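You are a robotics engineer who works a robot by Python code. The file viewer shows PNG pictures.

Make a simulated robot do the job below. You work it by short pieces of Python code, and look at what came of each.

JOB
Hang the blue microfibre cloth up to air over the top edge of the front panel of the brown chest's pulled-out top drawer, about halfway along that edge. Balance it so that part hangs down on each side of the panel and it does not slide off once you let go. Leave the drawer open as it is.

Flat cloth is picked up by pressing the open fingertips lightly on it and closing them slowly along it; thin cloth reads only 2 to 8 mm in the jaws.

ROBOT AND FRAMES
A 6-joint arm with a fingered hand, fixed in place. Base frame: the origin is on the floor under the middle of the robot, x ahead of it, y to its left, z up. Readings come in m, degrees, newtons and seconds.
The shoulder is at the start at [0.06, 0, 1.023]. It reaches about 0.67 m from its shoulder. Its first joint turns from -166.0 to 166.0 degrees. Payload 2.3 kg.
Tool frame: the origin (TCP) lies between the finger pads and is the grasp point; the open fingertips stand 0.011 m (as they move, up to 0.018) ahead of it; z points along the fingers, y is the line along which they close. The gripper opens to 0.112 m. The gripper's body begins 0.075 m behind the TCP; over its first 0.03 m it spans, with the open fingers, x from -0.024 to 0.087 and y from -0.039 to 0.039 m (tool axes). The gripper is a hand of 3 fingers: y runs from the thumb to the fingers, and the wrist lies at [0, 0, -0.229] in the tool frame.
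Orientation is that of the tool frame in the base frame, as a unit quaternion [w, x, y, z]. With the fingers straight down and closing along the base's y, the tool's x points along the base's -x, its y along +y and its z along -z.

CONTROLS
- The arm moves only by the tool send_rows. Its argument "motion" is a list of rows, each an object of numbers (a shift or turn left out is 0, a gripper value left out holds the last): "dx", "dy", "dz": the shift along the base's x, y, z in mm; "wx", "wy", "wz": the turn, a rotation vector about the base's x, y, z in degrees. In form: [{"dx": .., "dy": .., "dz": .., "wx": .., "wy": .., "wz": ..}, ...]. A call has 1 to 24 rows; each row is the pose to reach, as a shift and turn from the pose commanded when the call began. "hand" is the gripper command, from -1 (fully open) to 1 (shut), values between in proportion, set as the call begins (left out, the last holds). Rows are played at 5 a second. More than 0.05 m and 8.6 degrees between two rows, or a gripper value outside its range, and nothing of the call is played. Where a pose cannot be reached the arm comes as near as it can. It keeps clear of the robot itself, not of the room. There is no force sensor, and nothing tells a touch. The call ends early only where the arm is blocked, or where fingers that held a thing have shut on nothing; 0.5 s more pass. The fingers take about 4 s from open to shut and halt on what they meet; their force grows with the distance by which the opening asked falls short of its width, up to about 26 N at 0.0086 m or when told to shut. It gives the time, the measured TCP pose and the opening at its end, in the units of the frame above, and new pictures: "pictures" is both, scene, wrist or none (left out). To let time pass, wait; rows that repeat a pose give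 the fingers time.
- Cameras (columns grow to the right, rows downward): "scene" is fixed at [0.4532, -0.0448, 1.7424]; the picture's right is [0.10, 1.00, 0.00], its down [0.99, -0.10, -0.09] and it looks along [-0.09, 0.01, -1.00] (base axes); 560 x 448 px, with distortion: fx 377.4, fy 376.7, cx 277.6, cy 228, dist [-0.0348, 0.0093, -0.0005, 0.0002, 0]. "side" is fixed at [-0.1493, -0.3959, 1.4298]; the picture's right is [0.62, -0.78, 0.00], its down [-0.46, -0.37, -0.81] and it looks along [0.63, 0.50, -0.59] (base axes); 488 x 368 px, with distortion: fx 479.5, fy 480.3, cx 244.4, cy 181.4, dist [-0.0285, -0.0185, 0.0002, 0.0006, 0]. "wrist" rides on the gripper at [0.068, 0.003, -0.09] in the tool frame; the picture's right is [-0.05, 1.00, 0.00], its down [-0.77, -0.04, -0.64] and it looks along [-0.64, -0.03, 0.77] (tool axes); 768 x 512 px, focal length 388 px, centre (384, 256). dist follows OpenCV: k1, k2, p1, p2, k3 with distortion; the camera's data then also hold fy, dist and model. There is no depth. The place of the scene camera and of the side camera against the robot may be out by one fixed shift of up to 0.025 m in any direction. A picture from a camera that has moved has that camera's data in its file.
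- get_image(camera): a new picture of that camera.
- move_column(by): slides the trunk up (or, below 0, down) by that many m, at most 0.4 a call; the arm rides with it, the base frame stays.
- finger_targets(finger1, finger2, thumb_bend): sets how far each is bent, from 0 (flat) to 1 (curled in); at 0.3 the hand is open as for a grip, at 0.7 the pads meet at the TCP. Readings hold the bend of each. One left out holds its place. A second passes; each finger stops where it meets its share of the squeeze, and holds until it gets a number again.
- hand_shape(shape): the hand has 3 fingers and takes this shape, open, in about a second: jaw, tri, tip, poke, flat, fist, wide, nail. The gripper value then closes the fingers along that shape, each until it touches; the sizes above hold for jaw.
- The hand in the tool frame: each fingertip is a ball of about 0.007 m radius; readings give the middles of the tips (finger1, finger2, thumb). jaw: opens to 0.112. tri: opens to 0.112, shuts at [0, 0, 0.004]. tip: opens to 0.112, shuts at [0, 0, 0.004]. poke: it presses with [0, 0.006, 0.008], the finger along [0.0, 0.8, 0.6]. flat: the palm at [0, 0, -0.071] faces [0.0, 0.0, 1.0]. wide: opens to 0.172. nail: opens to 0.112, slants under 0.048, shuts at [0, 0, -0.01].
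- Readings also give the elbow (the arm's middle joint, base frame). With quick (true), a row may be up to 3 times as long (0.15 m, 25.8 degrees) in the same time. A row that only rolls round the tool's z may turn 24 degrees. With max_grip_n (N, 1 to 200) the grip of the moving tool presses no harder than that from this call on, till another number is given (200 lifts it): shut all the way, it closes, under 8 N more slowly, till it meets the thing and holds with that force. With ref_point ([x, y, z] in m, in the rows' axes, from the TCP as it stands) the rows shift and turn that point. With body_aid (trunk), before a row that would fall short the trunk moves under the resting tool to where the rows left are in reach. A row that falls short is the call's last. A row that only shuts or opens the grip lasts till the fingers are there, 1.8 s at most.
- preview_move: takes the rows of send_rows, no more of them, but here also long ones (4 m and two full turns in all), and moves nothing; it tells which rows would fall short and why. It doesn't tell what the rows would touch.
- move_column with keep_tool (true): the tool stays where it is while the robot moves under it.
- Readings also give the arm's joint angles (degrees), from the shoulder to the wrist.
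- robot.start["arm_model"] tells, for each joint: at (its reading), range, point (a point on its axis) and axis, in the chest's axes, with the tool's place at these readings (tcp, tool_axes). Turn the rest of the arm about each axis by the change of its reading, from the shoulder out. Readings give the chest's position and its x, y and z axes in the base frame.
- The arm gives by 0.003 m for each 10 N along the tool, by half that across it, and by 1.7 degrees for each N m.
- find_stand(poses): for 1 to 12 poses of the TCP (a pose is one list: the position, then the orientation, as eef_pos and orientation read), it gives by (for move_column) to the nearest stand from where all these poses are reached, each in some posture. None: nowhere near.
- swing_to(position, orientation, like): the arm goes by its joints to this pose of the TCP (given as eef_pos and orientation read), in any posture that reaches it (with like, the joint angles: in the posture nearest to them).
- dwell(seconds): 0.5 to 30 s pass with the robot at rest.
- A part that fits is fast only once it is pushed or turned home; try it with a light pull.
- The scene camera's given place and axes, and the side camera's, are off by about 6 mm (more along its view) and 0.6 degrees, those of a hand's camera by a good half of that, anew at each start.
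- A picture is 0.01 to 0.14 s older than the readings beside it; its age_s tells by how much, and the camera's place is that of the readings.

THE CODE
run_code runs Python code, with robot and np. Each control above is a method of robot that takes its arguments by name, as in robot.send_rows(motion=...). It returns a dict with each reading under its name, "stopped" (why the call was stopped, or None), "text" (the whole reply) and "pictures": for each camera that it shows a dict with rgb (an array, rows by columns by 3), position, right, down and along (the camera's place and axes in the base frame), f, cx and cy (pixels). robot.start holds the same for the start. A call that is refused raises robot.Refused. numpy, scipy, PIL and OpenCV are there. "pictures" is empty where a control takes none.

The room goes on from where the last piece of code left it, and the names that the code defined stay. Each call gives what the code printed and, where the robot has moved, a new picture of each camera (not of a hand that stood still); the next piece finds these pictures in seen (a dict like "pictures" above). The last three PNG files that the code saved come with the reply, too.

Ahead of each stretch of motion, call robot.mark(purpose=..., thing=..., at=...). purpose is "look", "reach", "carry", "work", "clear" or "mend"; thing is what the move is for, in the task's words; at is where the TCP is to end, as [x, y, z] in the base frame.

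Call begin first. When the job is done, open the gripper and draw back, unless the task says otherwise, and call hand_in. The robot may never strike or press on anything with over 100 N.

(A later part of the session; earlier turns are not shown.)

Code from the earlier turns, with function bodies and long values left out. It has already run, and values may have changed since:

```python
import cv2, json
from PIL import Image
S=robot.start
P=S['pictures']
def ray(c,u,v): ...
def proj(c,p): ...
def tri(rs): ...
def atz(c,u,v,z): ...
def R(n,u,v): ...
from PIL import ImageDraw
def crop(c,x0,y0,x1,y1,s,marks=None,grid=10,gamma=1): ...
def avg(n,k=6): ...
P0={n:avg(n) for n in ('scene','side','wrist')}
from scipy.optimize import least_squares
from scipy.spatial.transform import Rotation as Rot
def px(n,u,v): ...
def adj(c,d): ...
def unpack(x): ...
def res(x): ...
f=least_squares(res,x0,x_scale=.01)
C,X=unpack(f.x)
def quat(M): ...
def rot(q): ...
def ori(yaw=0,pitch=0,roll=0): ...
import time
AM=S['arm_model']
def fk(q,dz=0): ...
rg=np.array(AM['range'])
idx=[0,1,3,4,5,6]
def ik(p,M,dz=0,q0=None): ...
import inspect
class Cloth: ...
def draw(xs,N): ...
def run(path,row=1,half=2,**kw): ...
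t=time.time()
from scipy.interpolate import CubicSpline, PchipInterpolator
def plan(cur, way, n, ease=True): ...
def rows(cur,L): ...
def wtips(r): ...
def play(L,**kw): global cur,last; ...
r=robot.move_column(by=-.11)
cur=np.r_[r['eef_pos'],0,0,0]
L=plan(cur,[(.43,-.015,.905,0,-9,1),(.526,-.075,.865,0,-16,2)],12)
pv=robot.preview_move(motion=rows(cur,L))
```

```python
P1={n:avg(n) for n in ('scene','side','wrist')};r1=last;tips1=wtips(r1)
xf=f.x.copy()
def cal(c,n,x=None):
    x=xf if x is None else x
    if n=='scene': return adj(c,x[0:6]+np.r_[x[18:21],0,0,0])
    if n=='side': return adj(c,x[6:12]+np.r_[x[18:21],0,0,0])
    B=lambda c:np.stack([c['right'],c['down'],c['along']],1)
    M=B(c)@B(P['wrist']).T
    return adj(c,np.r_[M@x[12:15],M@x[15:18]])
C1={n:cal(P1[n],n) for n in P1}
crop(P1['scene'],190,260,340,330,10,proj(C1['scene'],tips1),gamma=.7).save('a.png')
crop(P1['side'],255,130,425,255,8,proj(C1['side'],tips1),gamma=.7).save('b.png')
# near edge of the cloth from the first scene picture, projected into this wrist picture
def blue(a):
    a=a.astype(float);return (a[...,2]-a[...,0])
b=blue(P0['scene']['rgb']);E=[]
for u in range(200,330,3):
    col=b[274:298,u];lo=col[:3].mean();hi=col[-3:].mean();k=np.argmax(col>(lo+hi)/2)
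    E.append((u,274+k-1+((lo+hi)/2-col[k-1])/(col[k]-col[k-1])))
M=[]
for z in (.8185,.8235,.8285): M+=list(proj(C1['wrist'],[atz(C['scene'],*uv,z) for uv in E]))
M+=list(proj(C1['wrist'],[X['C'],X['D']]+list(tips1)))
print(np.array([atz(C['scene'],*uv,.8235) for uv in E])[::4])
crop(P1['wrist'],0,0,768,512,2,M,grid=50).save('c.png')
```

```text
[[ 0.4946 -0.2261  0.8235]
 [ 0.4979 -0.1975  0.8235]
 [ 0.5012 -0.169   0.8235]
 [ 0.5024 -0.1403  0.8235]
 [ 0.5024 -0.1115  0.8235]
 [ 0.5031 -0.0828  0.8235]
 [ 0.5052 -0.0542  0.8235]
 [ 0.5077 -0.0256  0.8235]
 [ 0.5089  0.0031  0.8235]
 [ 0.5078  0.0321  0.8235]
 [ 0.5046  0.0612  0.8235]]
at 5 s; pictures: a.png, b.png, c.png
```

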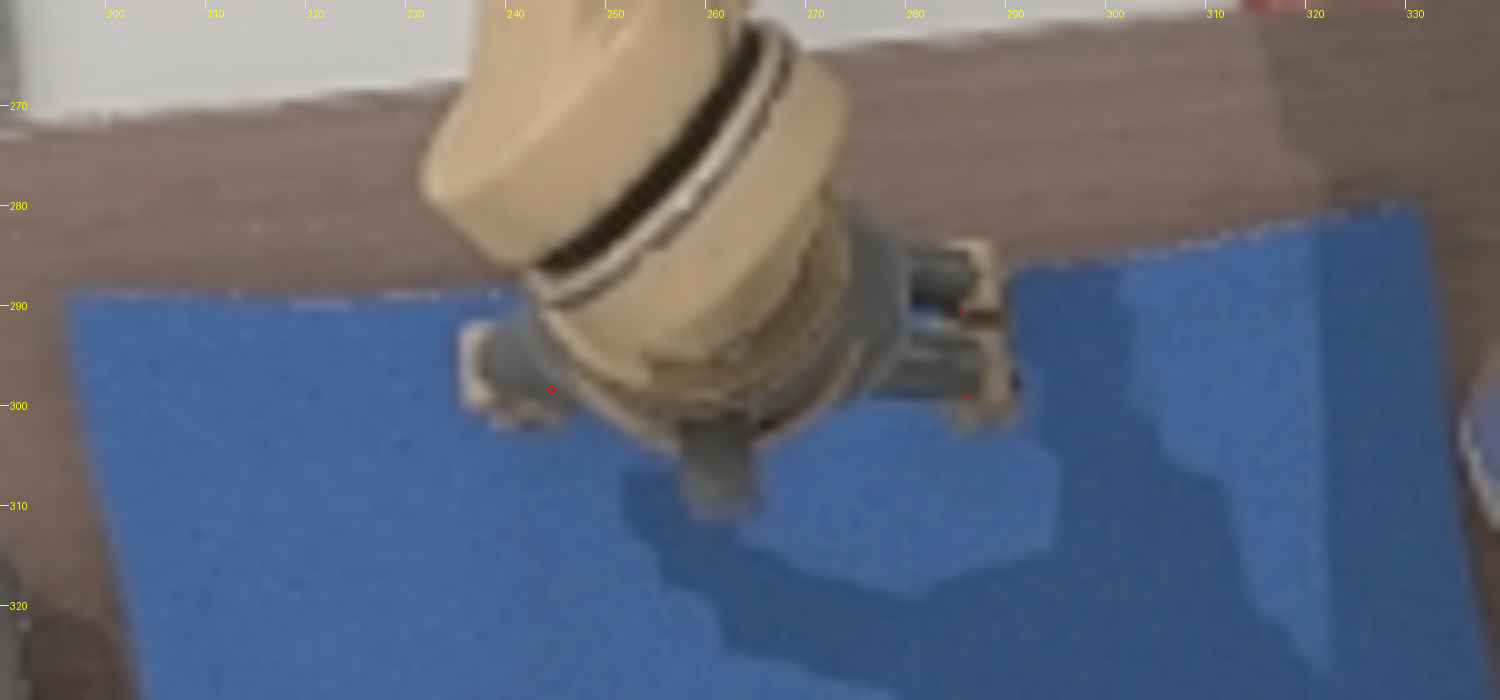

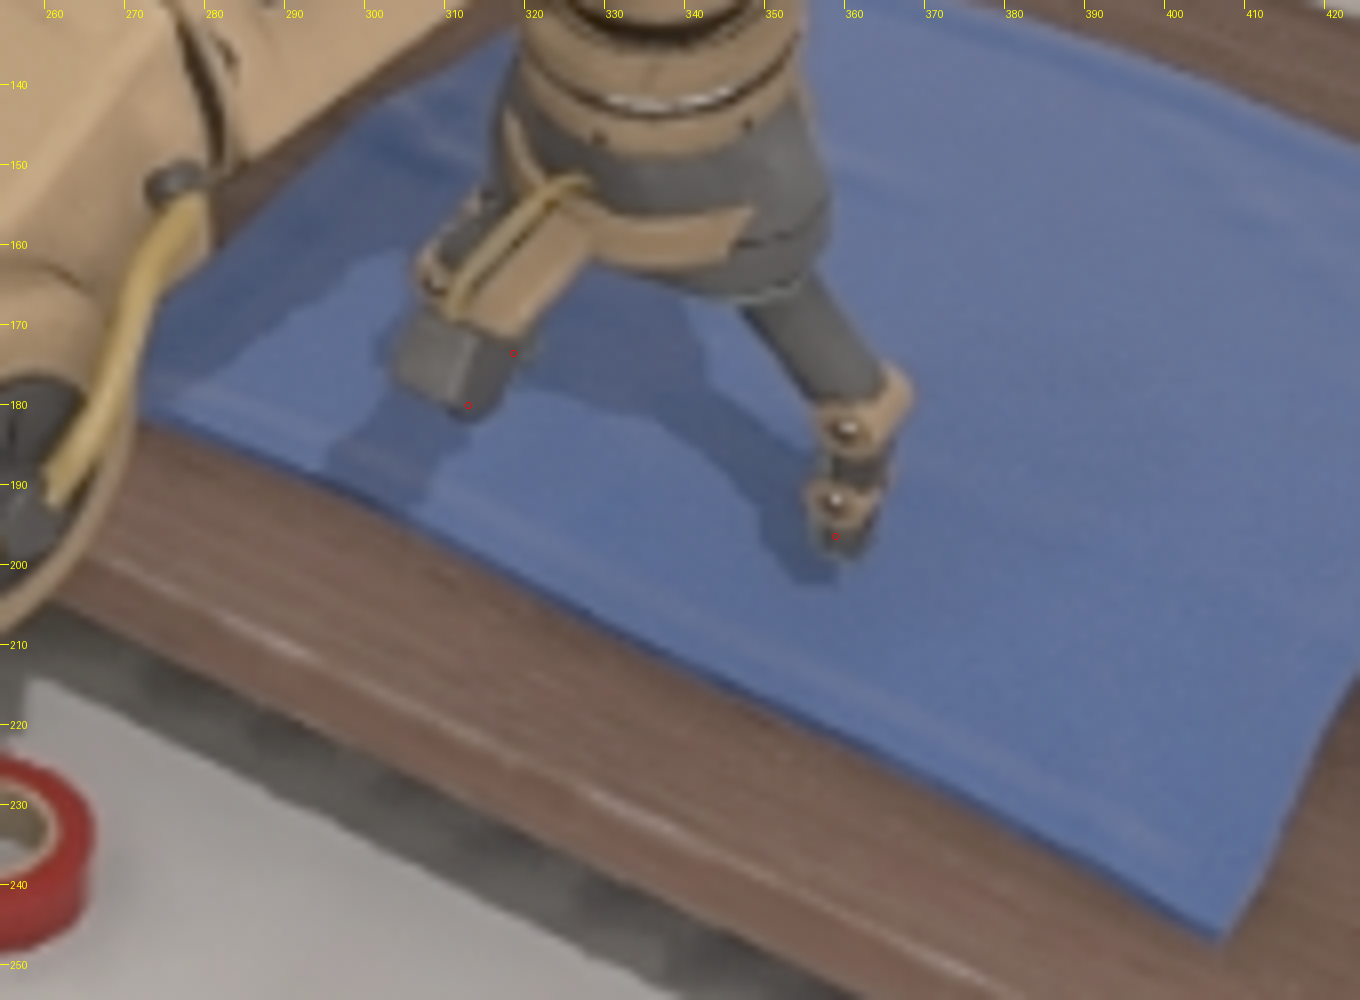

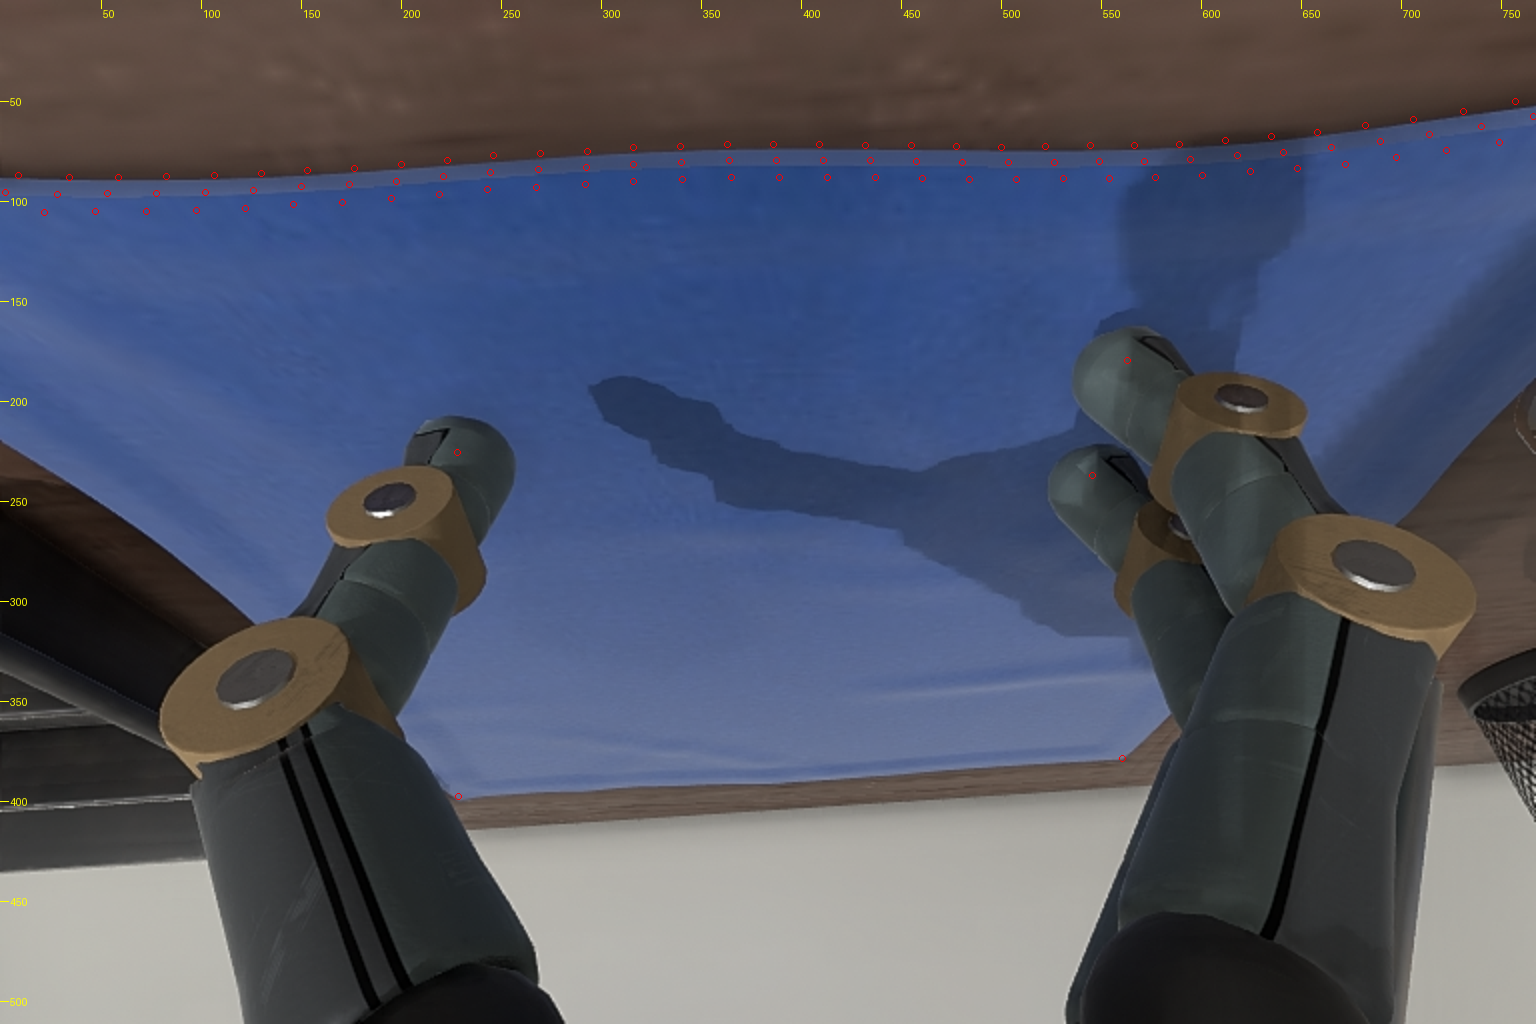

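```python
import re
pv=robot.preview_move(motion=[dict(dz=-20)]);print(pv['text'])
T=np.array(json.loads(pv['text'].split('(base frame): ')[1].split('\n')[0]))+[0,0,.02]
off=(T-tips1).mean(0);print(off)
cur[:3]=np.array(r1['eef_pos'])+off
L=plan(cur,[(.531,-.074,.835,0,-17,2.3)],6)
pv=robot.preview_move(motion=rows(cur,L));print(pv['text'])
robot.mark(purpose='reach',thing='blue microfibre cloth',at=[.531,-.074,.835])
if 'every row is in reach' in pv['text']: play(L)
```

```text
every row is in reach
fingertips at the last pose, as now bent (base frame): [[0.514, -0.025, 0.839], [0.534, -0.025, 0.845], [0.524, -0.12, 0.839]]
[-0.0005 -0.0017 -0.0001]
every row is in reach
fingertips at the last pose, as now bent (base frame): [[0.523, -0.027, 0.829], [0.542, -0.027, 0.834], [0.532, -0.122, 0.828]]
clock: 6.3
eef_pos: [0.5307, -0.0728, 0.835]
orientation: [0.146, 0.004, 0.989, 0.019]
grip_width: 0.0807
shape: jaw
bend: [0.41, 0.41, 0.42]
fingertips: [[0.0101, 0.047, 0.0056], [-0.0096, 0.0466, 0.006], [-0.0001, -0.048, 0.0027]]
joint angles: [11.5, 53.5, 0.0, 37.2, -19.8, 87.3, -127.4]
elbow: [0.2578, -0.0399, 1.0265]
joints allow a turn about the tool's z of: [300.0, -40.0]
trunk travel left (down, up): [-0.268, 0.322]
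chest position: [-0.0003, 0.0013, 0.914]
chest axes: [[1.0, 0.0, 0.0006], [0.0, 1.0, -0.001], [-0.0006, 0.001, 1.0]]
cmd [  0.531  -0.074   0.835   0.    -17.      2.3  ] tips [[0.5227604802493263, -0.025495516966155714, 0.8285486504489835], [0.5417344948160357, -0.026145858329649323, 0.83383767940837], [0.5314625228292462, -0.1206668114269254, 0.830585600521697]]
at 6 s; pictures: scene, wrist, side
```

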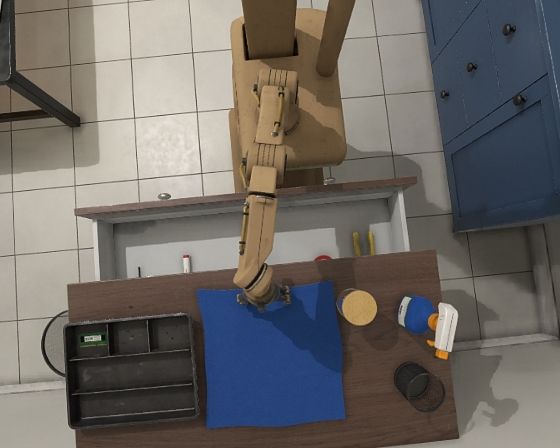

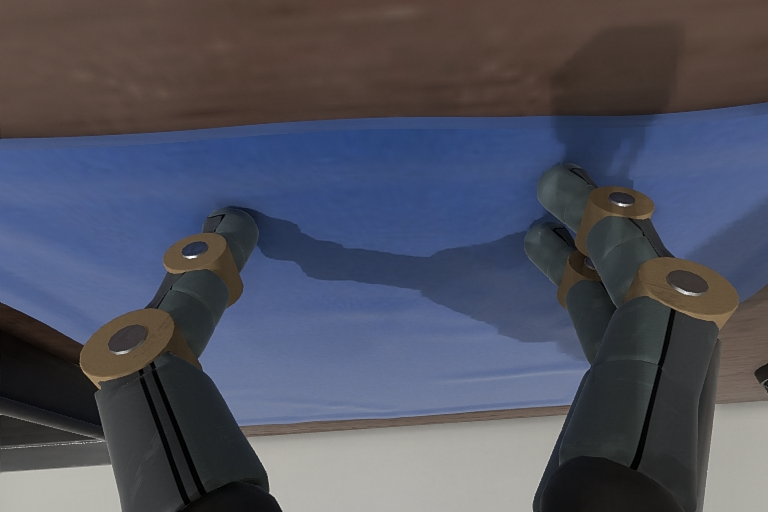

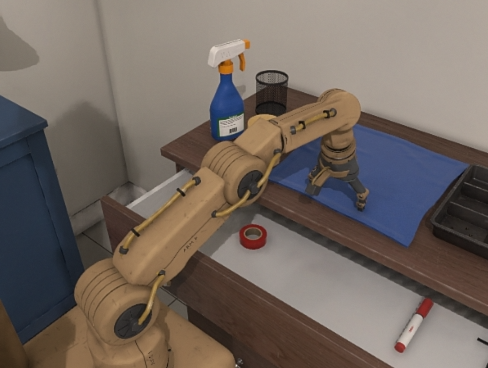

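```python
P2={n:avg(n) for n in ('side','wrist')};r2=last
a=crop(P1['wrist'],150,140,660,300,3,grid=50,gamma=.7);b=crop(P2['wrist'],150,140,660,300,3,grid=50,gamma=.7)
dd=dict(rgb=np.clip(128+3*(P2['wrist']['rgb'].astype(int)-P1['wrist']['rgb']),0,255).astype(np.uint8))
c=crop(dd,150,140,660,300,3,grid=50)
Image.fromarray(np.vstack([a,b,c])).save('a.png')
# cloth edge in two wrist pictures
def edge(c,v0,v1):
    b=blue(c['rgb']);E=[]
    for u in range(20,540,10):
        col=b[v0:v1,u-2:u+3].mean(1);th=(col[:5].mean()+25)/2+5;k=np.argmax(col>th);E.append((u,v0+k-1+(th-col[k-1])/(col[k]-col[k-1])))
    return E
e1=edge(P1['wrist'],50,120);e2=edge(P2['wrist'],90,170)
for z in (.814,.817,.82,.823,.826):
    a=np.array([atz(cal(P1['wrist'],'wrist'),*uv,z) for uv in e1]);b=np.array([atz(cal(P2['wrist'],'wrist'),*uv,z) for uv in e2])
    d=np.interp(b[:,1],a[:,1],a[:,0])-b[:,0];print(z,d.mean(),d.std(),b[:,0].mean())
```

```text
0.814 7.179931556709228e-05 0.00010014785533720901 0.5068471444285237
0.817 0.0005402719834701603 0.00010302976831457124 0.5046591016215253
0.82 0.0010080760018355839 0.0001061285216540556 0.5024710588145269
0.823 0.0014756896761418776 0.00010965934552926105 0.5002830160075284
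0.826 0.00194327973536085 0.00011323361021996812 0.49809497320053003
at 6 s; pictures: a.png
```

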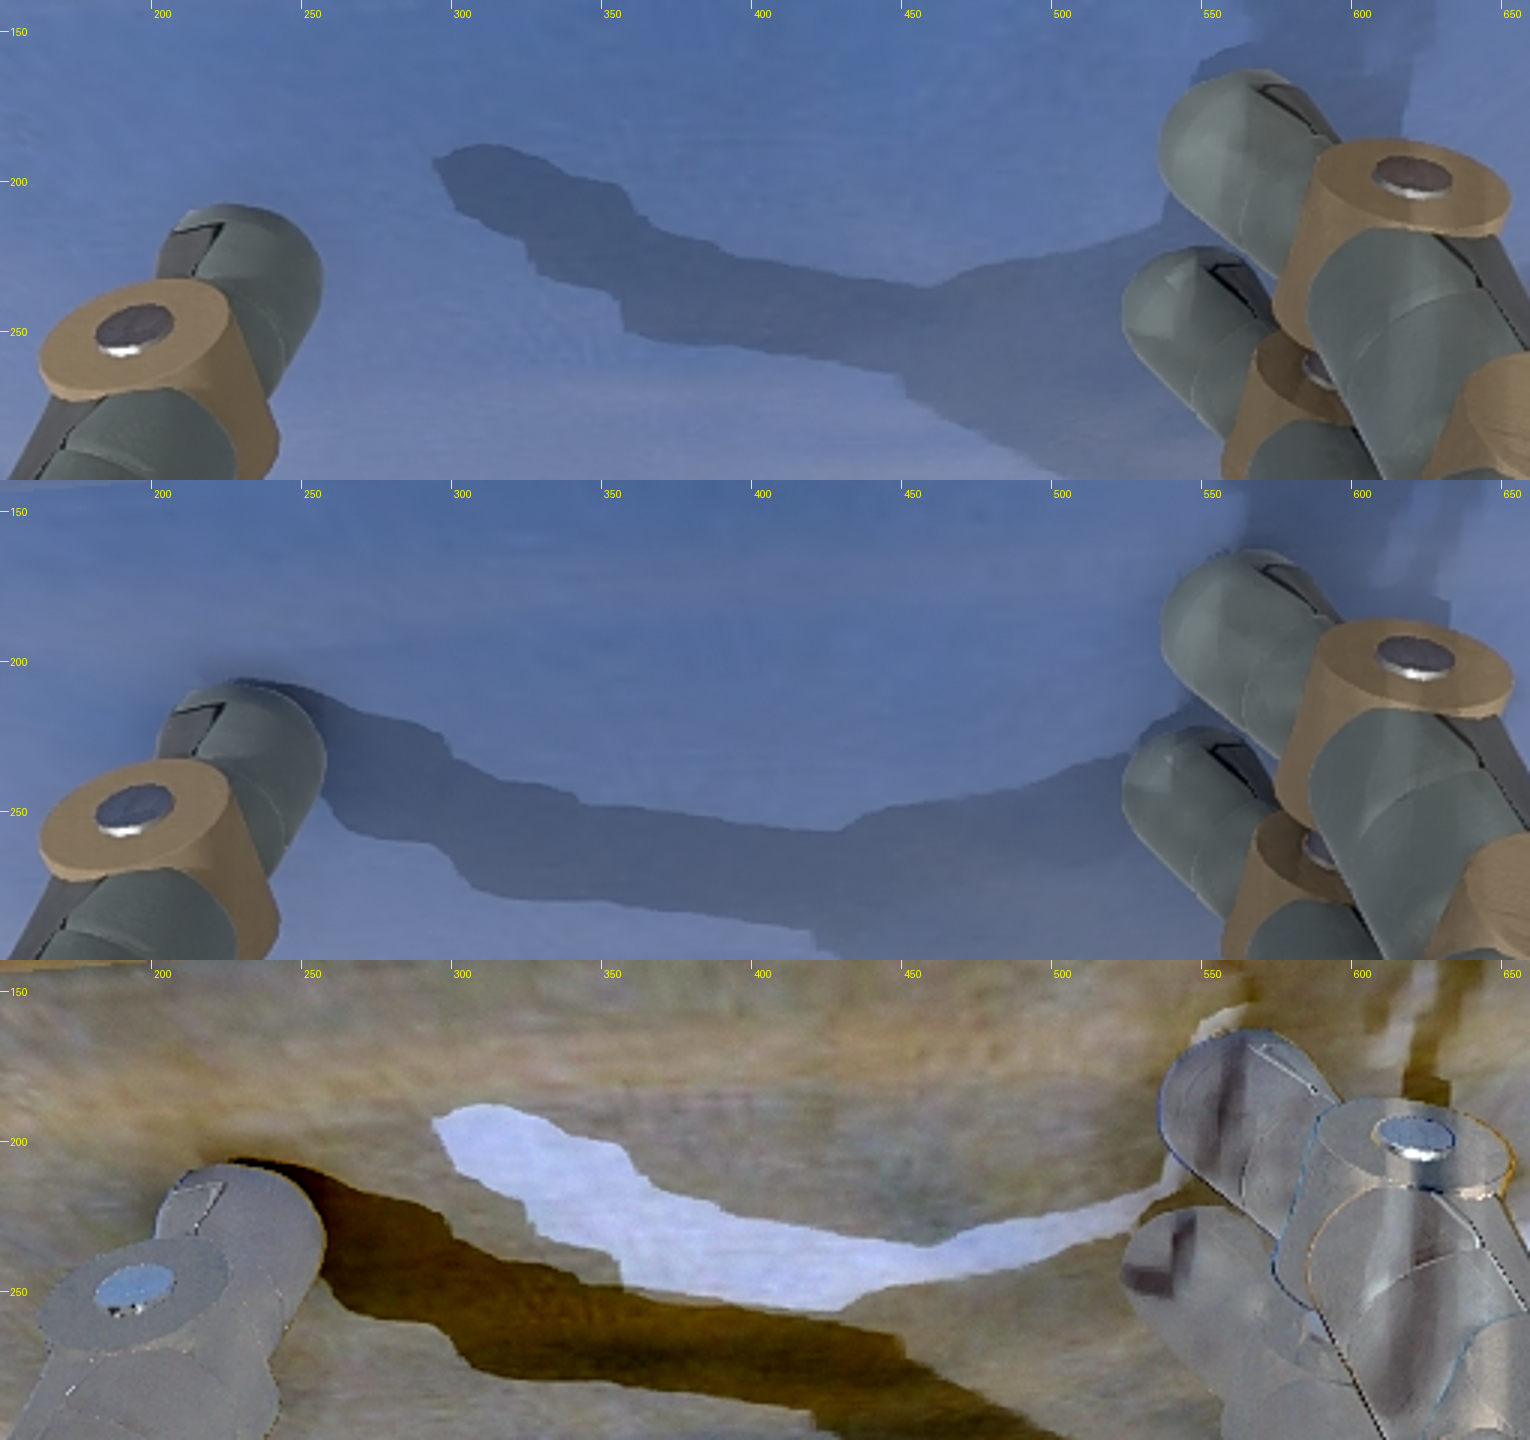

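```python
k=np.arange(1,18)
L=[(.531,-.074,np.interp(i,[0,1,2,7,13],[.835,.8338,.8333,.8333,.8318]),0,-17,np.interp(i,[0,2,9],[2.3,2.7,4])) for i in k]
robot.mark(purpose='reach',thing='blue microfibre cloth',at=[.531,-.074,.832])
play(L,hand=1);
```

```text
clock: 10.1
eef_pos: [0.5298, -0.0725, 0.8344]
orientation: [0.15, 0.004, 0.988, 0.031]
grip_width: 0.0362
shape: jaw
bend: [0.61, 0.72, 0.45]
fingertips: [[0.0104, 0.0187, 0.0037], [-0.01, 0.0005, 0.0053], [-0.0004, -0.0461, 0.0032]]
joint angles: [12.2, 53.1, 0.0, 38.3, -17.9, 86.4, -128.1]
elbow: [0.2564, -0.0421, 1.0279]
joints allow a turn about the tool's z of: [300.0, -40.0]
trunk travel left (down, up): [-0.268, 0.322]
chest position: [-0.0009, 0.0016, 0.914]
chest axes: [[1.0, 0.0, 0.0011], [0.0, 1.0, -0.0014], [-0.0011, 0.0014, 1.0]]
cmd [  0.531   -0.074    0.8318   0.     -17.       4.    ] tips [[0.5209404090150167, -0.05343527276837921, 0.8289608986806], [0.5409216415021294, -0.07185466511807975, 0.8323426635694928], [0.5311959938816813, -0.11832451859254656, 0.8285883998035256]]
at 10 s; pictures: scene, wrist, side
```

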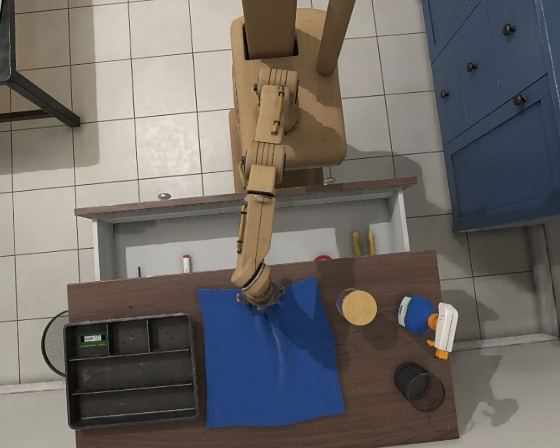

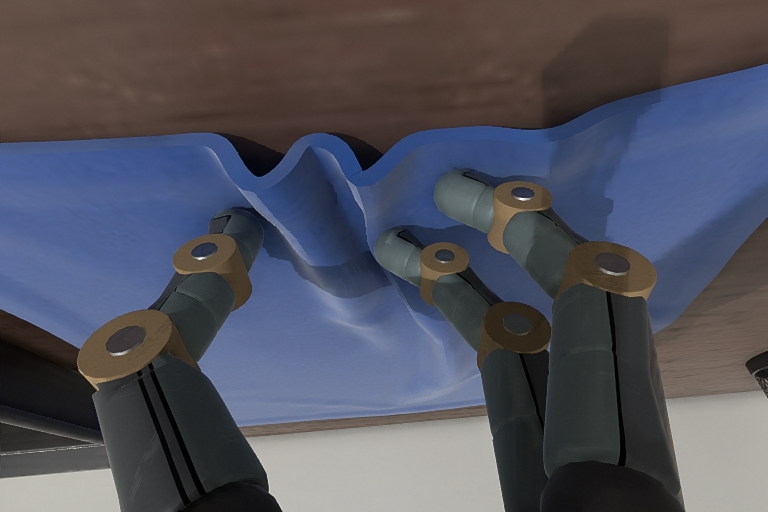

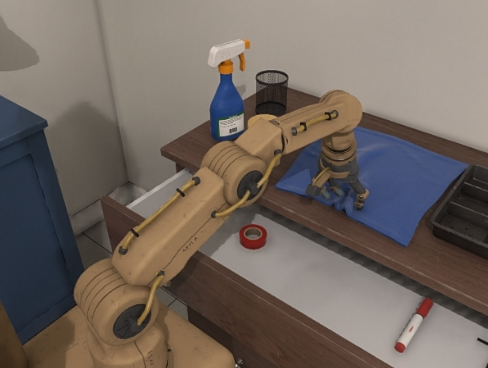

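```python
k=np.arange(1,11)
L=[(.531,-.074,np.interp(i,[0,2,7],[.8318,.8345,.836]),0,-17,np.interp(i,[0,3],[4,2.8])) for i in k]
robot.mark(purpose='reach',thing='blue microfibre cloth',at=[.531,-.074,.836])
play(L,hand=1);
```

```text
clock: 13.1
eef_pos: [0.5315, -0.0722, 0.8365]
orientation: [0.148, 0.003, 0.989, 0.026]
grip_width: 0.0126
shape: jaw
bend: [0.77, 0.78, 0.55]
fingertips: [[0.0095, -0.0083, 0.0014], [-0.01, -0.0095, 0.0001], [-0.0003, -0.027, 0.0016]]
joint angles: [11.9, 53.2, 0.0, 37.6, -18.7, 87.0, -128.0]
elbow: [0.2578, -0.0412, 1.0237]
joints allow a turn about the tool's z of: [300.0, -40.0]
trunk travel left (down, up): [-0.268, 0.322]
chest position: [-0.0, 0.0005, 0.9142]
chest axes: [[1.0, 0.0, 0.0001], [0.0, 1.0, -0.0009], [-0.0001, 0.0009, 1.0]]
cmd [  0.531  -0.074   0.836   0.    -17.      2.8  ] tips [[0.5228404348912272, -0.08028853813792208, 0.831951650528125], [0.5411080472864266, -0.08181814711554797, 0.8388316675160636], [0.5323027092764138, -0.09908631571584176, 0.8336483890437789]]
at 13 s; pictures: scene, wrist, side
```

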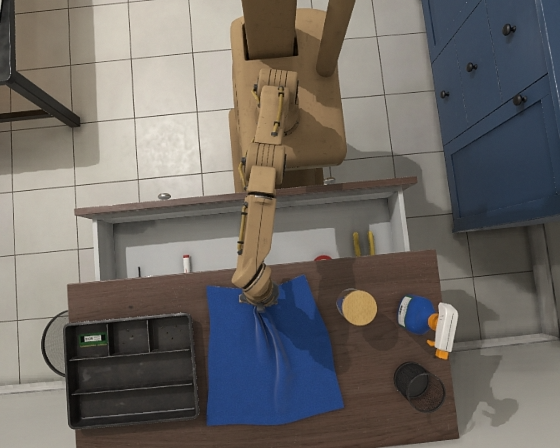

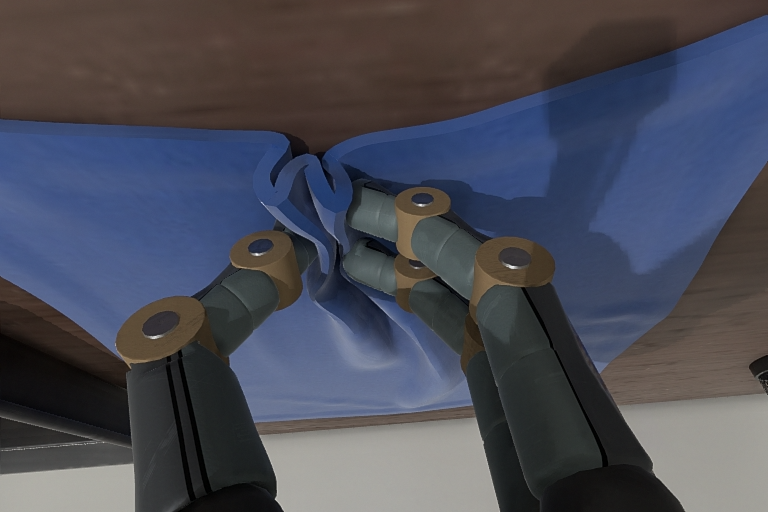

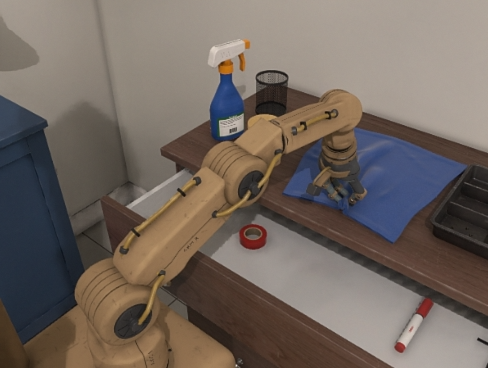

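```python
L=plan(cur,[(.495,-.078,.875,0,-16.5,2),(.41,-.088,.932,0,-12,.7),(.28,-.096,.952,0,-3,0)],16)
pv=robot.preview_move(motion=rows(cur,L));print(pv['text'])
q=np.array(last['joint angles'])
for p in L[::3]:
    q,e=ik(p[:3],ori(*p[3:]),-.11,q);print(p,q.round(0),round(e,4))
robot.mark(purpose='carry',thing='blue microfibre cloth',at=[.28,-.096,.952])
if 'every row is in reach' in pv['text']: play(L)
```

```text
every row is in reach
fingertips at the last pose, as now bent (base frame): [[0.27, -0.104, 0.95], [0.29, -0.105, 0.952], [0.28, -0.123, 0.949]]
[  0.5257  -0.0746   0.8421   0.     -16.9661   2.6772] [  12.   51.    0.   40.  -19.   87. -128.] 0.0
[  0.4955  -0.0779   0.8745   0.     -16.5128   2.0095] [  13.   39.    0.   53.  -19.   86. -129.] 0.0
[  0.4427  -0.0845   0.9158   0.     -14.0564   1.0951] [  15.   26.    0.   63.  -23.   92. -133.] 0.0
[ 0.3758 -0.0908  0.9422  0.     -9.7057  0.4177] [  18.   13.    0.   74.  -28.  100. -139.] 0.0
[ 0.3153 -0.0943  0.9501  0.     -5.496   0.1202] [  22.    3.    0.   85.  -31.  105. -145.] 0.0
[ 0.28  -0.096  0.952  0.    -3.     0.   ] [  25.   -3.    0.   91.  -33.  108. -149.] 0.0
clock: 16.8
eef_pos: [0.28, -0.0948, 0.9519]
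orientation: [0.026, 0.001, 1.0, 0.001]
grip_width: 0.0126
shape: jaw
bend: [0.77, 0.78, 0.55]
fingertips: [[0.0095, -0.0083, 0.0014], [-0.01, -0.0095, 0.0001], [-0.0003, -0.027, 0.0016]]
joint angles: [24.8, -2.6, 0.0, 91.0, -33.2, 108.0, -149.3]
elbow: [0.0766, -0.0071, 1.1436]
joints allow a turn about the tool's z of: [320.0, -20.0]
trunk travel left (down, up): [-0.268, 0.322]
chest position: [-0.001, 0.0006, 0.9132]
chest axes: [[1.0, 0.0, 0.0007], [0.0, 1.0, -0.0009], [-0.0007, 0.0009, 1.0]]
cmd [ 0.28  -0.096  0.952  0.    -3.     0.   ] tips [[0.27056945031268803, -0.10307776067826013, 0.9499912279474516], [0.2899731723891202, -0.10432027345459778, 0.9523002822086625], [0.28033018053759556, -0.121797392567839, 0.9502623873014097]]
at 17 s; pictures: scene, wrist, side
```

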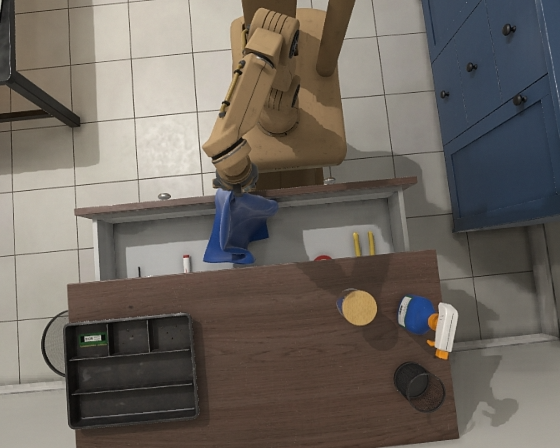

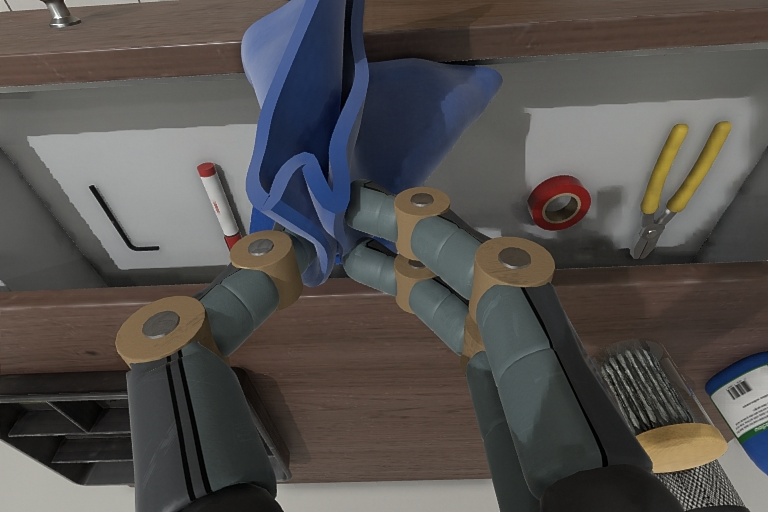

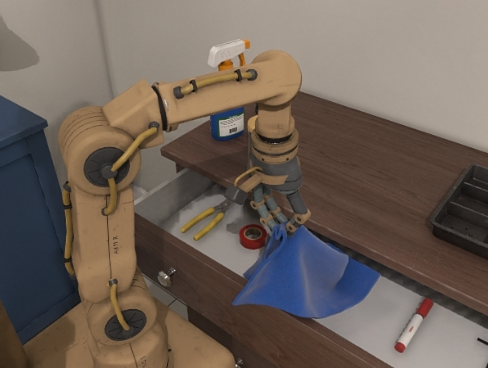

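```python
P3={n:avg(n) for n in ('scene','side','wrist')};r3=last;C3={n:cal(P3[n],n) for n in P3}
crop(P3['scene'],170,150,310,280,9,gamma=.7).save('a.png')
crop(P3['side'],210,190,400,350,7,gamma=.7).save('b.png')
crop(P3['wrist'],180,0,560,300,3,grid=50,gamma=.7).save('c.png')
```

```text
at 19 s; pictures: a.png, b.png, c.png
```

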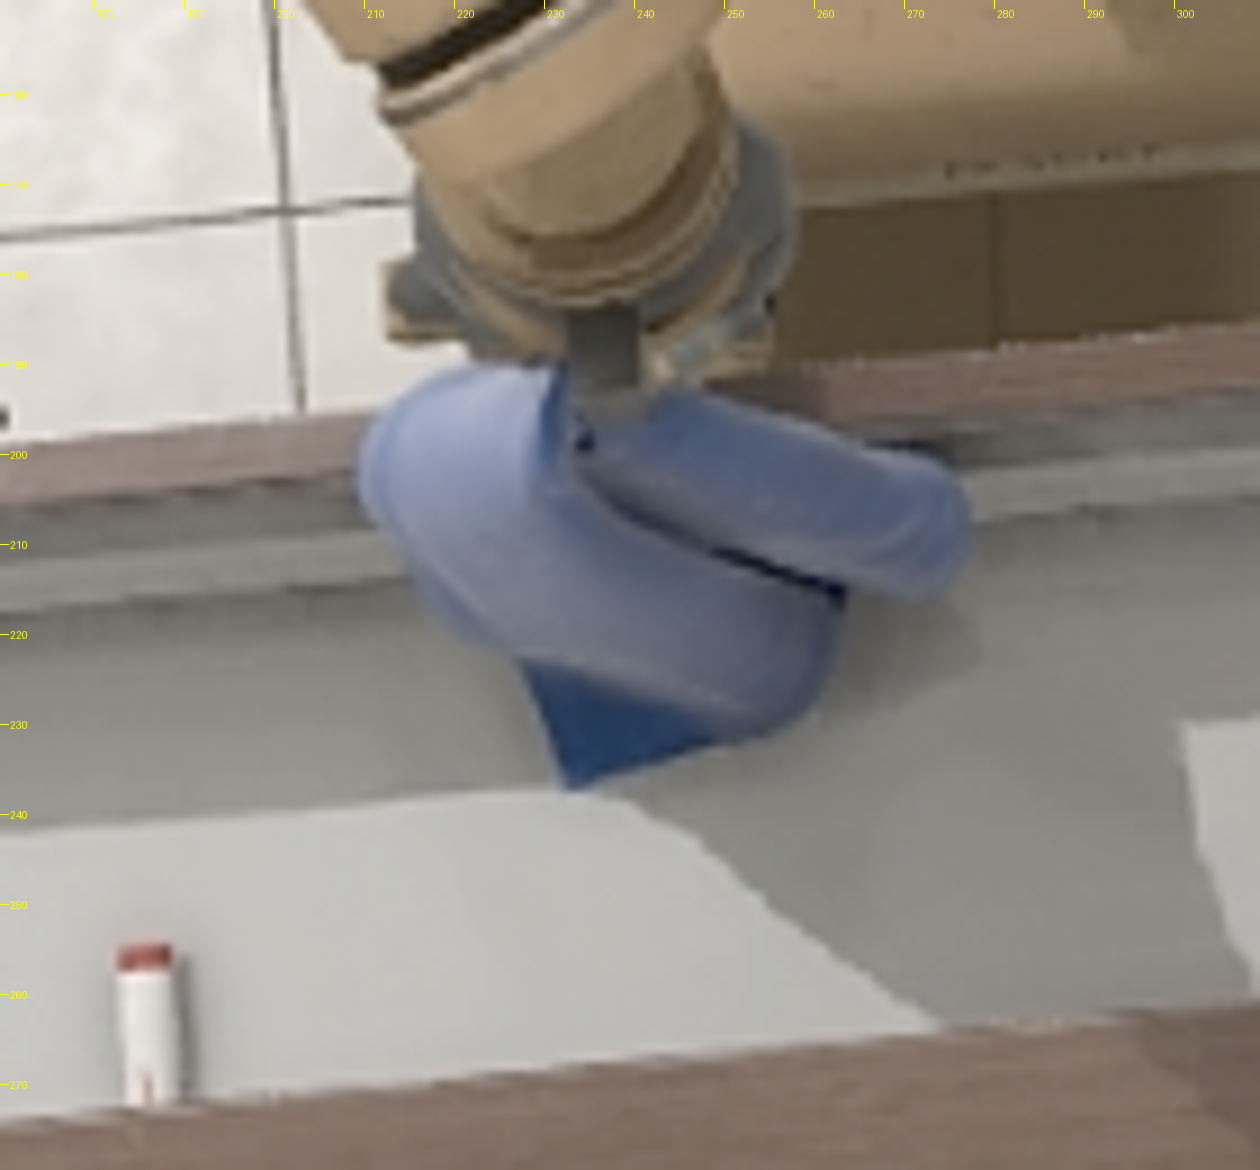

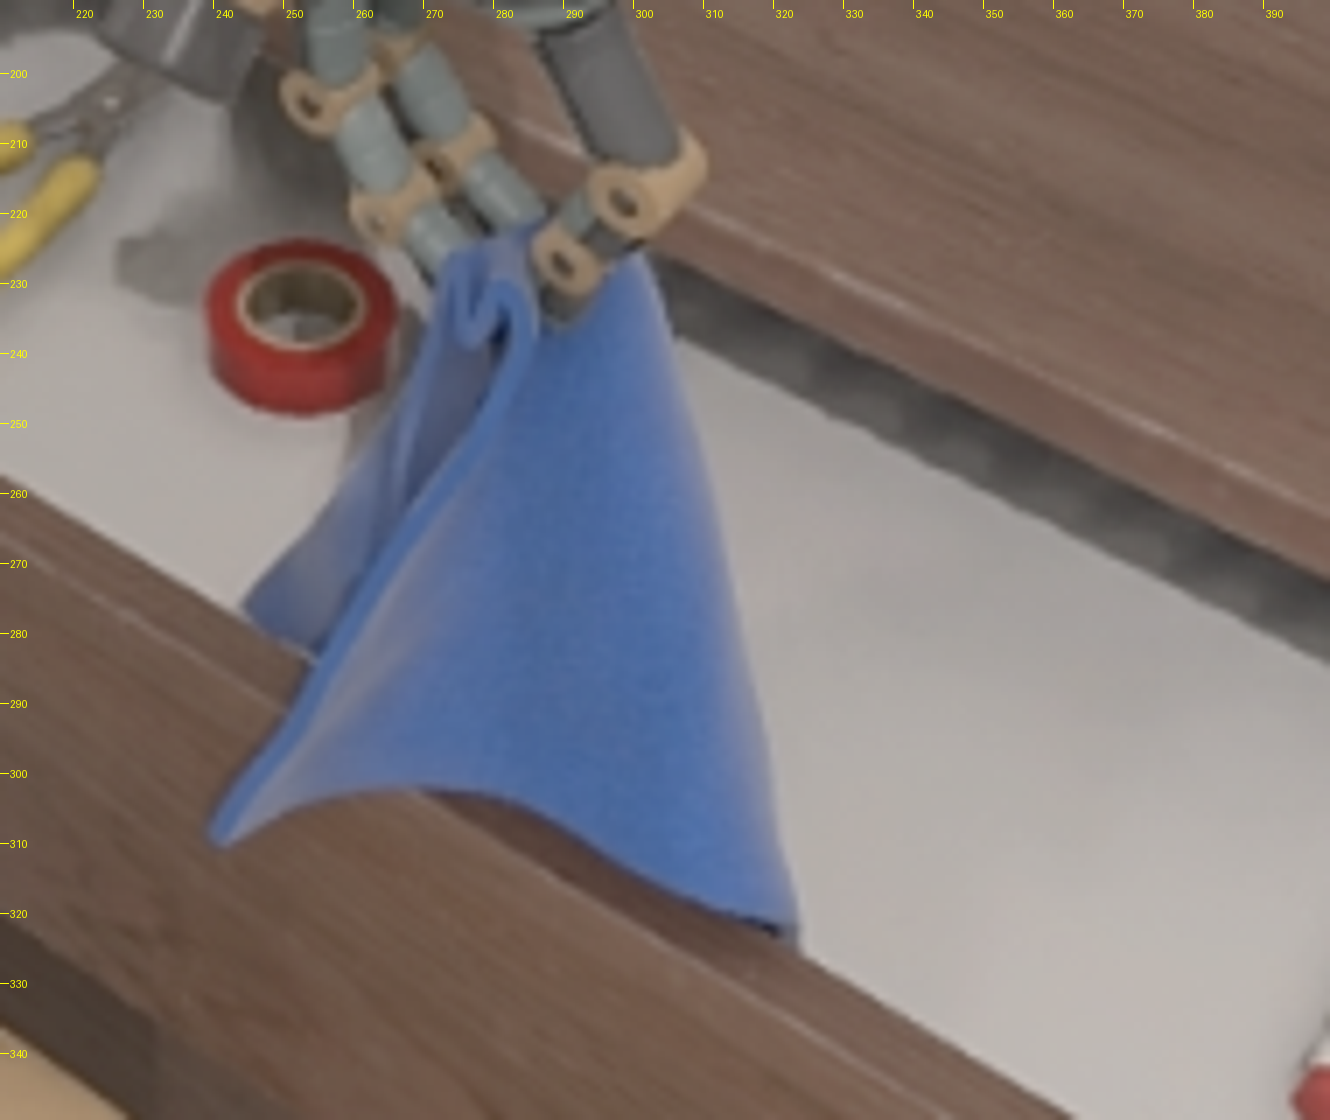

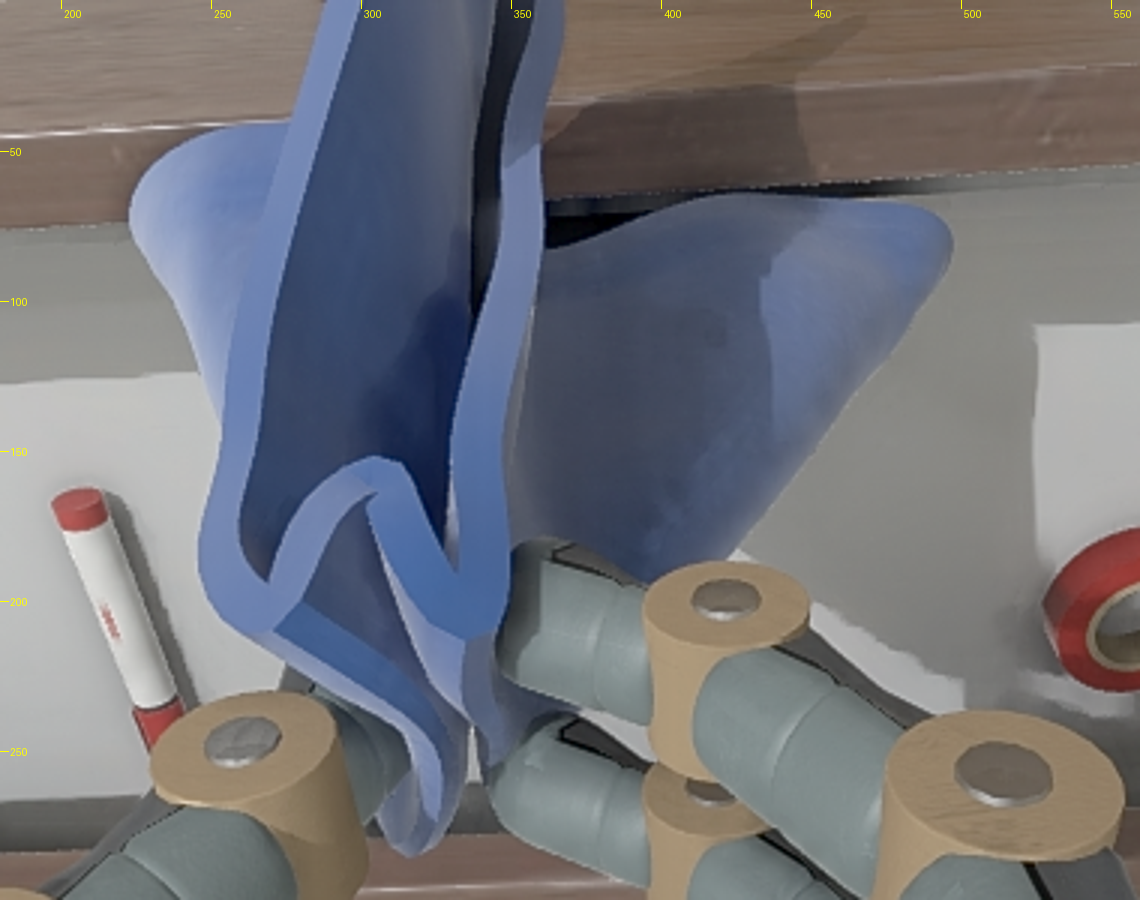

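```python
print([atz(C3['scene'],*uv,z) for uv,z in [((209.5,200),.8),((277,207),.76),((233,237),.67),((255,231),.7)]])
o,d=ray(C3['side'],240,310);print([o+d*t for t in (.72,.74,.76,.78)])
for dz in (-.11,-.17,-.21):
  for p in [(.22,-.1,.94,0,0,0),(.165,-.108,.9,0,3,0),(.165,-.108,.9,0,10,0),(.15,-.11,.86,0,10,0),(.145,-.11,.80,0,10,0),(.16,-.11,.74,0,8,0),(.195,-.105,.69,0,0,0)]:
    q,e=ik(np.array(p[:3]),ori(*p[3:]),dz,last['joint angles']);print(dz,p,q.round(0),round(e,4))
L=plan(cur,[(.22,-.1,.94,0,2,0),(.17,-.107,.9,0,8,0),(.148,-.11,.86,0,11,0)],10)
print(robot.preview_move(motion=rows(cur,list(L)+[(.145,-.11,.8,0,12,0),(.16,-.11,.77,0,14,0),(.2,-.11,.72,0,10,0)]))['text'])
```

```text
[array([ 0.2782, -0.1903,  0.8   ]), array([ 0.306 , -0.0233,  0.76  ]), array([ 0.3665, -0.1539,  0.67  ]), array([ 0.358, -0.089,  0.7  ])]
[array([ 0.188 , -0.1054,  0.8524]), array([ 0.1976, -0.0974,  0.8367]), array([ 0.2071, -0.0894,  0.821 ]), array([ 0.2166, -0.0814,  0.8054])]
-0.11 (0.22, -0.1, 0.94, 0, 0, 0) [  32.  -13.    0.  104.  -34.  108. -156.] 0.0
-0.11 (0.165, -0.108, 0.9, 0, 3, 0) [  43.  -21.    0.  122.  -32.   98. -162.] 0.0
-0.11 (0.165, -0.108, 0.9, 0, 10, 0) [  37.  -15.    0.  118.  -38.  103. -158.] 0.0
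-0.11 (0.15, -0.11, 0.86, 0, 10, 0) [  40.  -16.    0.  130.  -33.   89. -154.] 0.0
-0.11 (0.145, -0.11, 0.8, 0, 10, 0) [  41.  -10.    0.  142.  -26.   65. -144.] 0.0
-0.11 (0.16, -0.11, 0.74, 0, 8, 0) [  40.    5.    0.  147.  -19.   41. -133.] 0.0022
-0.11 (0.195, -0.105, 0.69, 0, 0, 0) [  38.   20.    0.  147.   -4.   17. -132.] 0.0078
-0.17 (0.22, -0.1, 0.94, 0, 0, 0) [  32.   -9.    0.   84.  -49.  133. -171.] 0.0
-0.17 (0.165, -0.108, 0.9, 0, 3, 0) [  41.  -20.    0.  105.  -43.  120. -172.] 0.003
-0.17 (0.165, -0.108, 0.9, 0, 10, 0) [  36.  -15.    0.  101.  -51.  127. -172.] 0.0006
-0.17 (0.15, -0.11, 0.86, 0, 10, 0) [  40.  -18.    0.  115.  -42.  111. -166.] 0.0
-0.17 (0.145, -0.11, 0.8, 0, 10, 0) [  41.  -17.    0.  130.  -33.   89. -155.] 0.0
-0.17 (0.16, -0.11, 0.74, 0, 8, 0) [  40.   -9.    0.  141.  -24.   64. -143.] 0.0
-0.17 (0.195, -0.105, 0.69, 0, 0, 0) [  38.    1.    0.  147.  -10.   37. -137.] 0.0001
-0.21 (0.22, -0.1, 0.94, 0, 0, 0) [  27.   -9.    0.   76.  -58.  142. -172.] 0.0208
-0.21 (0.165, -0.108, 0.9, 0, 3, 0) [  35.  -19.    0.   95.  -53.  131. -172.] 0.0195
-0.21 (0.165, -0.108, 0.9, 0, 10, 0) [  31.  -15.    0.   94.  -60.  137. -172.] 0.0216
-0.21 (0.15, -0.11, 0.86, 0, 10, 0) [  38.  -18.    0.  104.  -51.  125. -172.] 0.0063
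-0.21 (0.145, -0.11, 0.8, 0, 10, 0) [  41.  -19.    0.  121.  -39.  103. -163.] 0.0
-0.21 (0.16, -0.11, 0.74, 0, 8, 0) [  40.  -14.    0.  133.  -28.   79. -150.] 0.0
-0.21 (0.195, -0.105, 0.69, 0, 0, 0) [  38.   -8.    0.  142.  -14.   53. -142.] 0.0
would fall short: row 13 (row 13: the arm would meet the robot's body; short by 0.061 m and 4.0 degrees; another posture of the arm reaches the last pose; with body_aid the robot looks for a place from which the rows are in reach)
fingertips at the last pose, as now bent (base frame): [[0.19, -0.118, 0.72], [0.21, -0.119, 0.717], [0.199, -0.137, 0.717]]
at 19 s; pictures: scene, wrist, side
```

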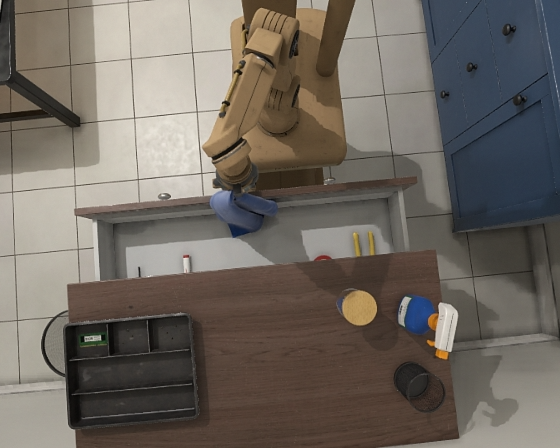

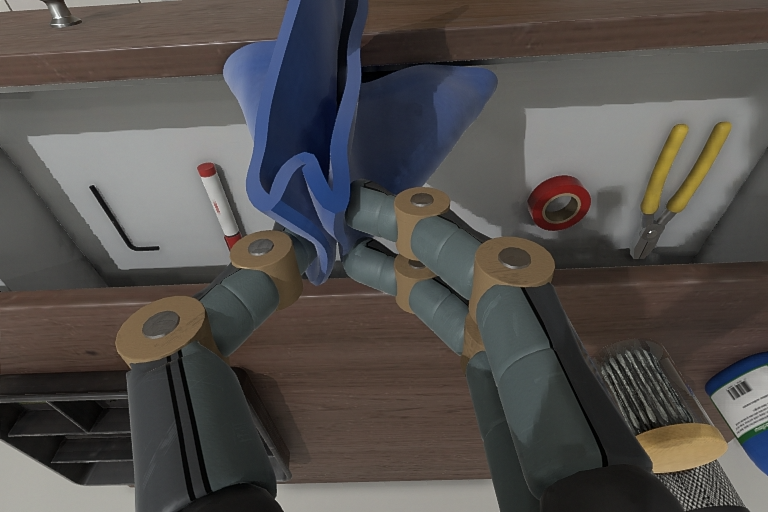

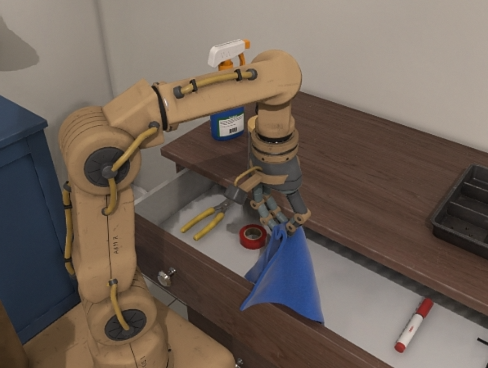

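```python
L=plan(cur,[(.222,-.1,.948,0,0,0),(.175,-.107,.922,0,4,0),(.145,-.112,.875,0,7,0)],11)
pv=robot.preview_move(motion=rows(cur,L));print(pv['text'])
q=np.array(last['joint angles'])
for p in L[::2]:
    q,e=ik(p[:3],ori(*p[3:]),-.11,q);print(p,q.round(0),round(e,4))
robot.mark(purpose='carry',thing='blue microfibre cloth',at=[.145,-.112,.875])
if 'every row is in reach' in pv['text']: play(L)
```

```text
every row is in reach
fingertips at the last pose, as now bent (base frame): [[0.135, -0.12, 0.874], [0.155, -0.121, 0.873], [0.144, -0.139, 0.872]]
[ 0.2724 -0.0964  0.9521  0.     -2.6661  0.    ] [  25.   -4.    0.   92.  -34.  109. -150.] 0.0
[ 0.2449 -0.098   0.9516  0.     -1.3683  0.    ] [  29.   -9.    0.   97.  -35.  110. -154.] 0.0
[ 0.2072 -0.1019  0.9431  0.      1.1048  0.    ] [  34.  -15.    0.  105.  -36.  110. -160.] 0.0
[ 0.1732 -0.1073  0.9202  0.      4.1694  0.    ] [  40.  -19.    0.  114.  -36.  106. -163.] 0.0
[ 0.154  -0.1105  0.8925  0.      6.0783  0.    ] [  43.  -20.    0.  123.  -34.   98. -162.] 0.0
[ 0.145 -0.112  0.875  0.     7.     0.   ] [  45.  -20.    0.  128.  -32.   92. -161.] 0.0
clock: 22.1
eef_pos: [0.1449, -0.1126, 0.8726]
orientation: [-0.06, 0.001, 0.998, 0.001]
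grip_width: 0.0125
shape: jaw
bend: [0.77, 0.78, 0.55]
fingertips: [[0.0095, -0.0083, 0.0014], [-0.01, -0.0095, 0.0001], [-0.0003, -0.027, 0.0016]]
joint angles: [44.9, -19.6, 0.0, 128.3, -32.0, 91.2, -160.5]
elbow: [0.0253, 0.0351, 1.1417]
joints allow a turn about the tool's z of: [330.0, -10.0]
trunk travel left (down, up): [-0.268, 0.322]
chest position: [-0.0012, 0.0007, 0.9132]
chest axes: [[1.0, 0.0, 0.001], [0.0, 1.0, -0.0009], [-0.001, 0.0009, 1.0]]
cmd [ 0.145 -0.112  0.875  0.     7.     0.   ] tips [[0.13528314896069052, -0.12087917419463269, 0.8723326972827294], [0.15479586116930072, -0.12211851769597222, 0.8712847994109679], [0.1449489957043075, -0.13959706804480965, 0.8709249130157283]]
at 22 s; pictures: scene, wrist, side
```

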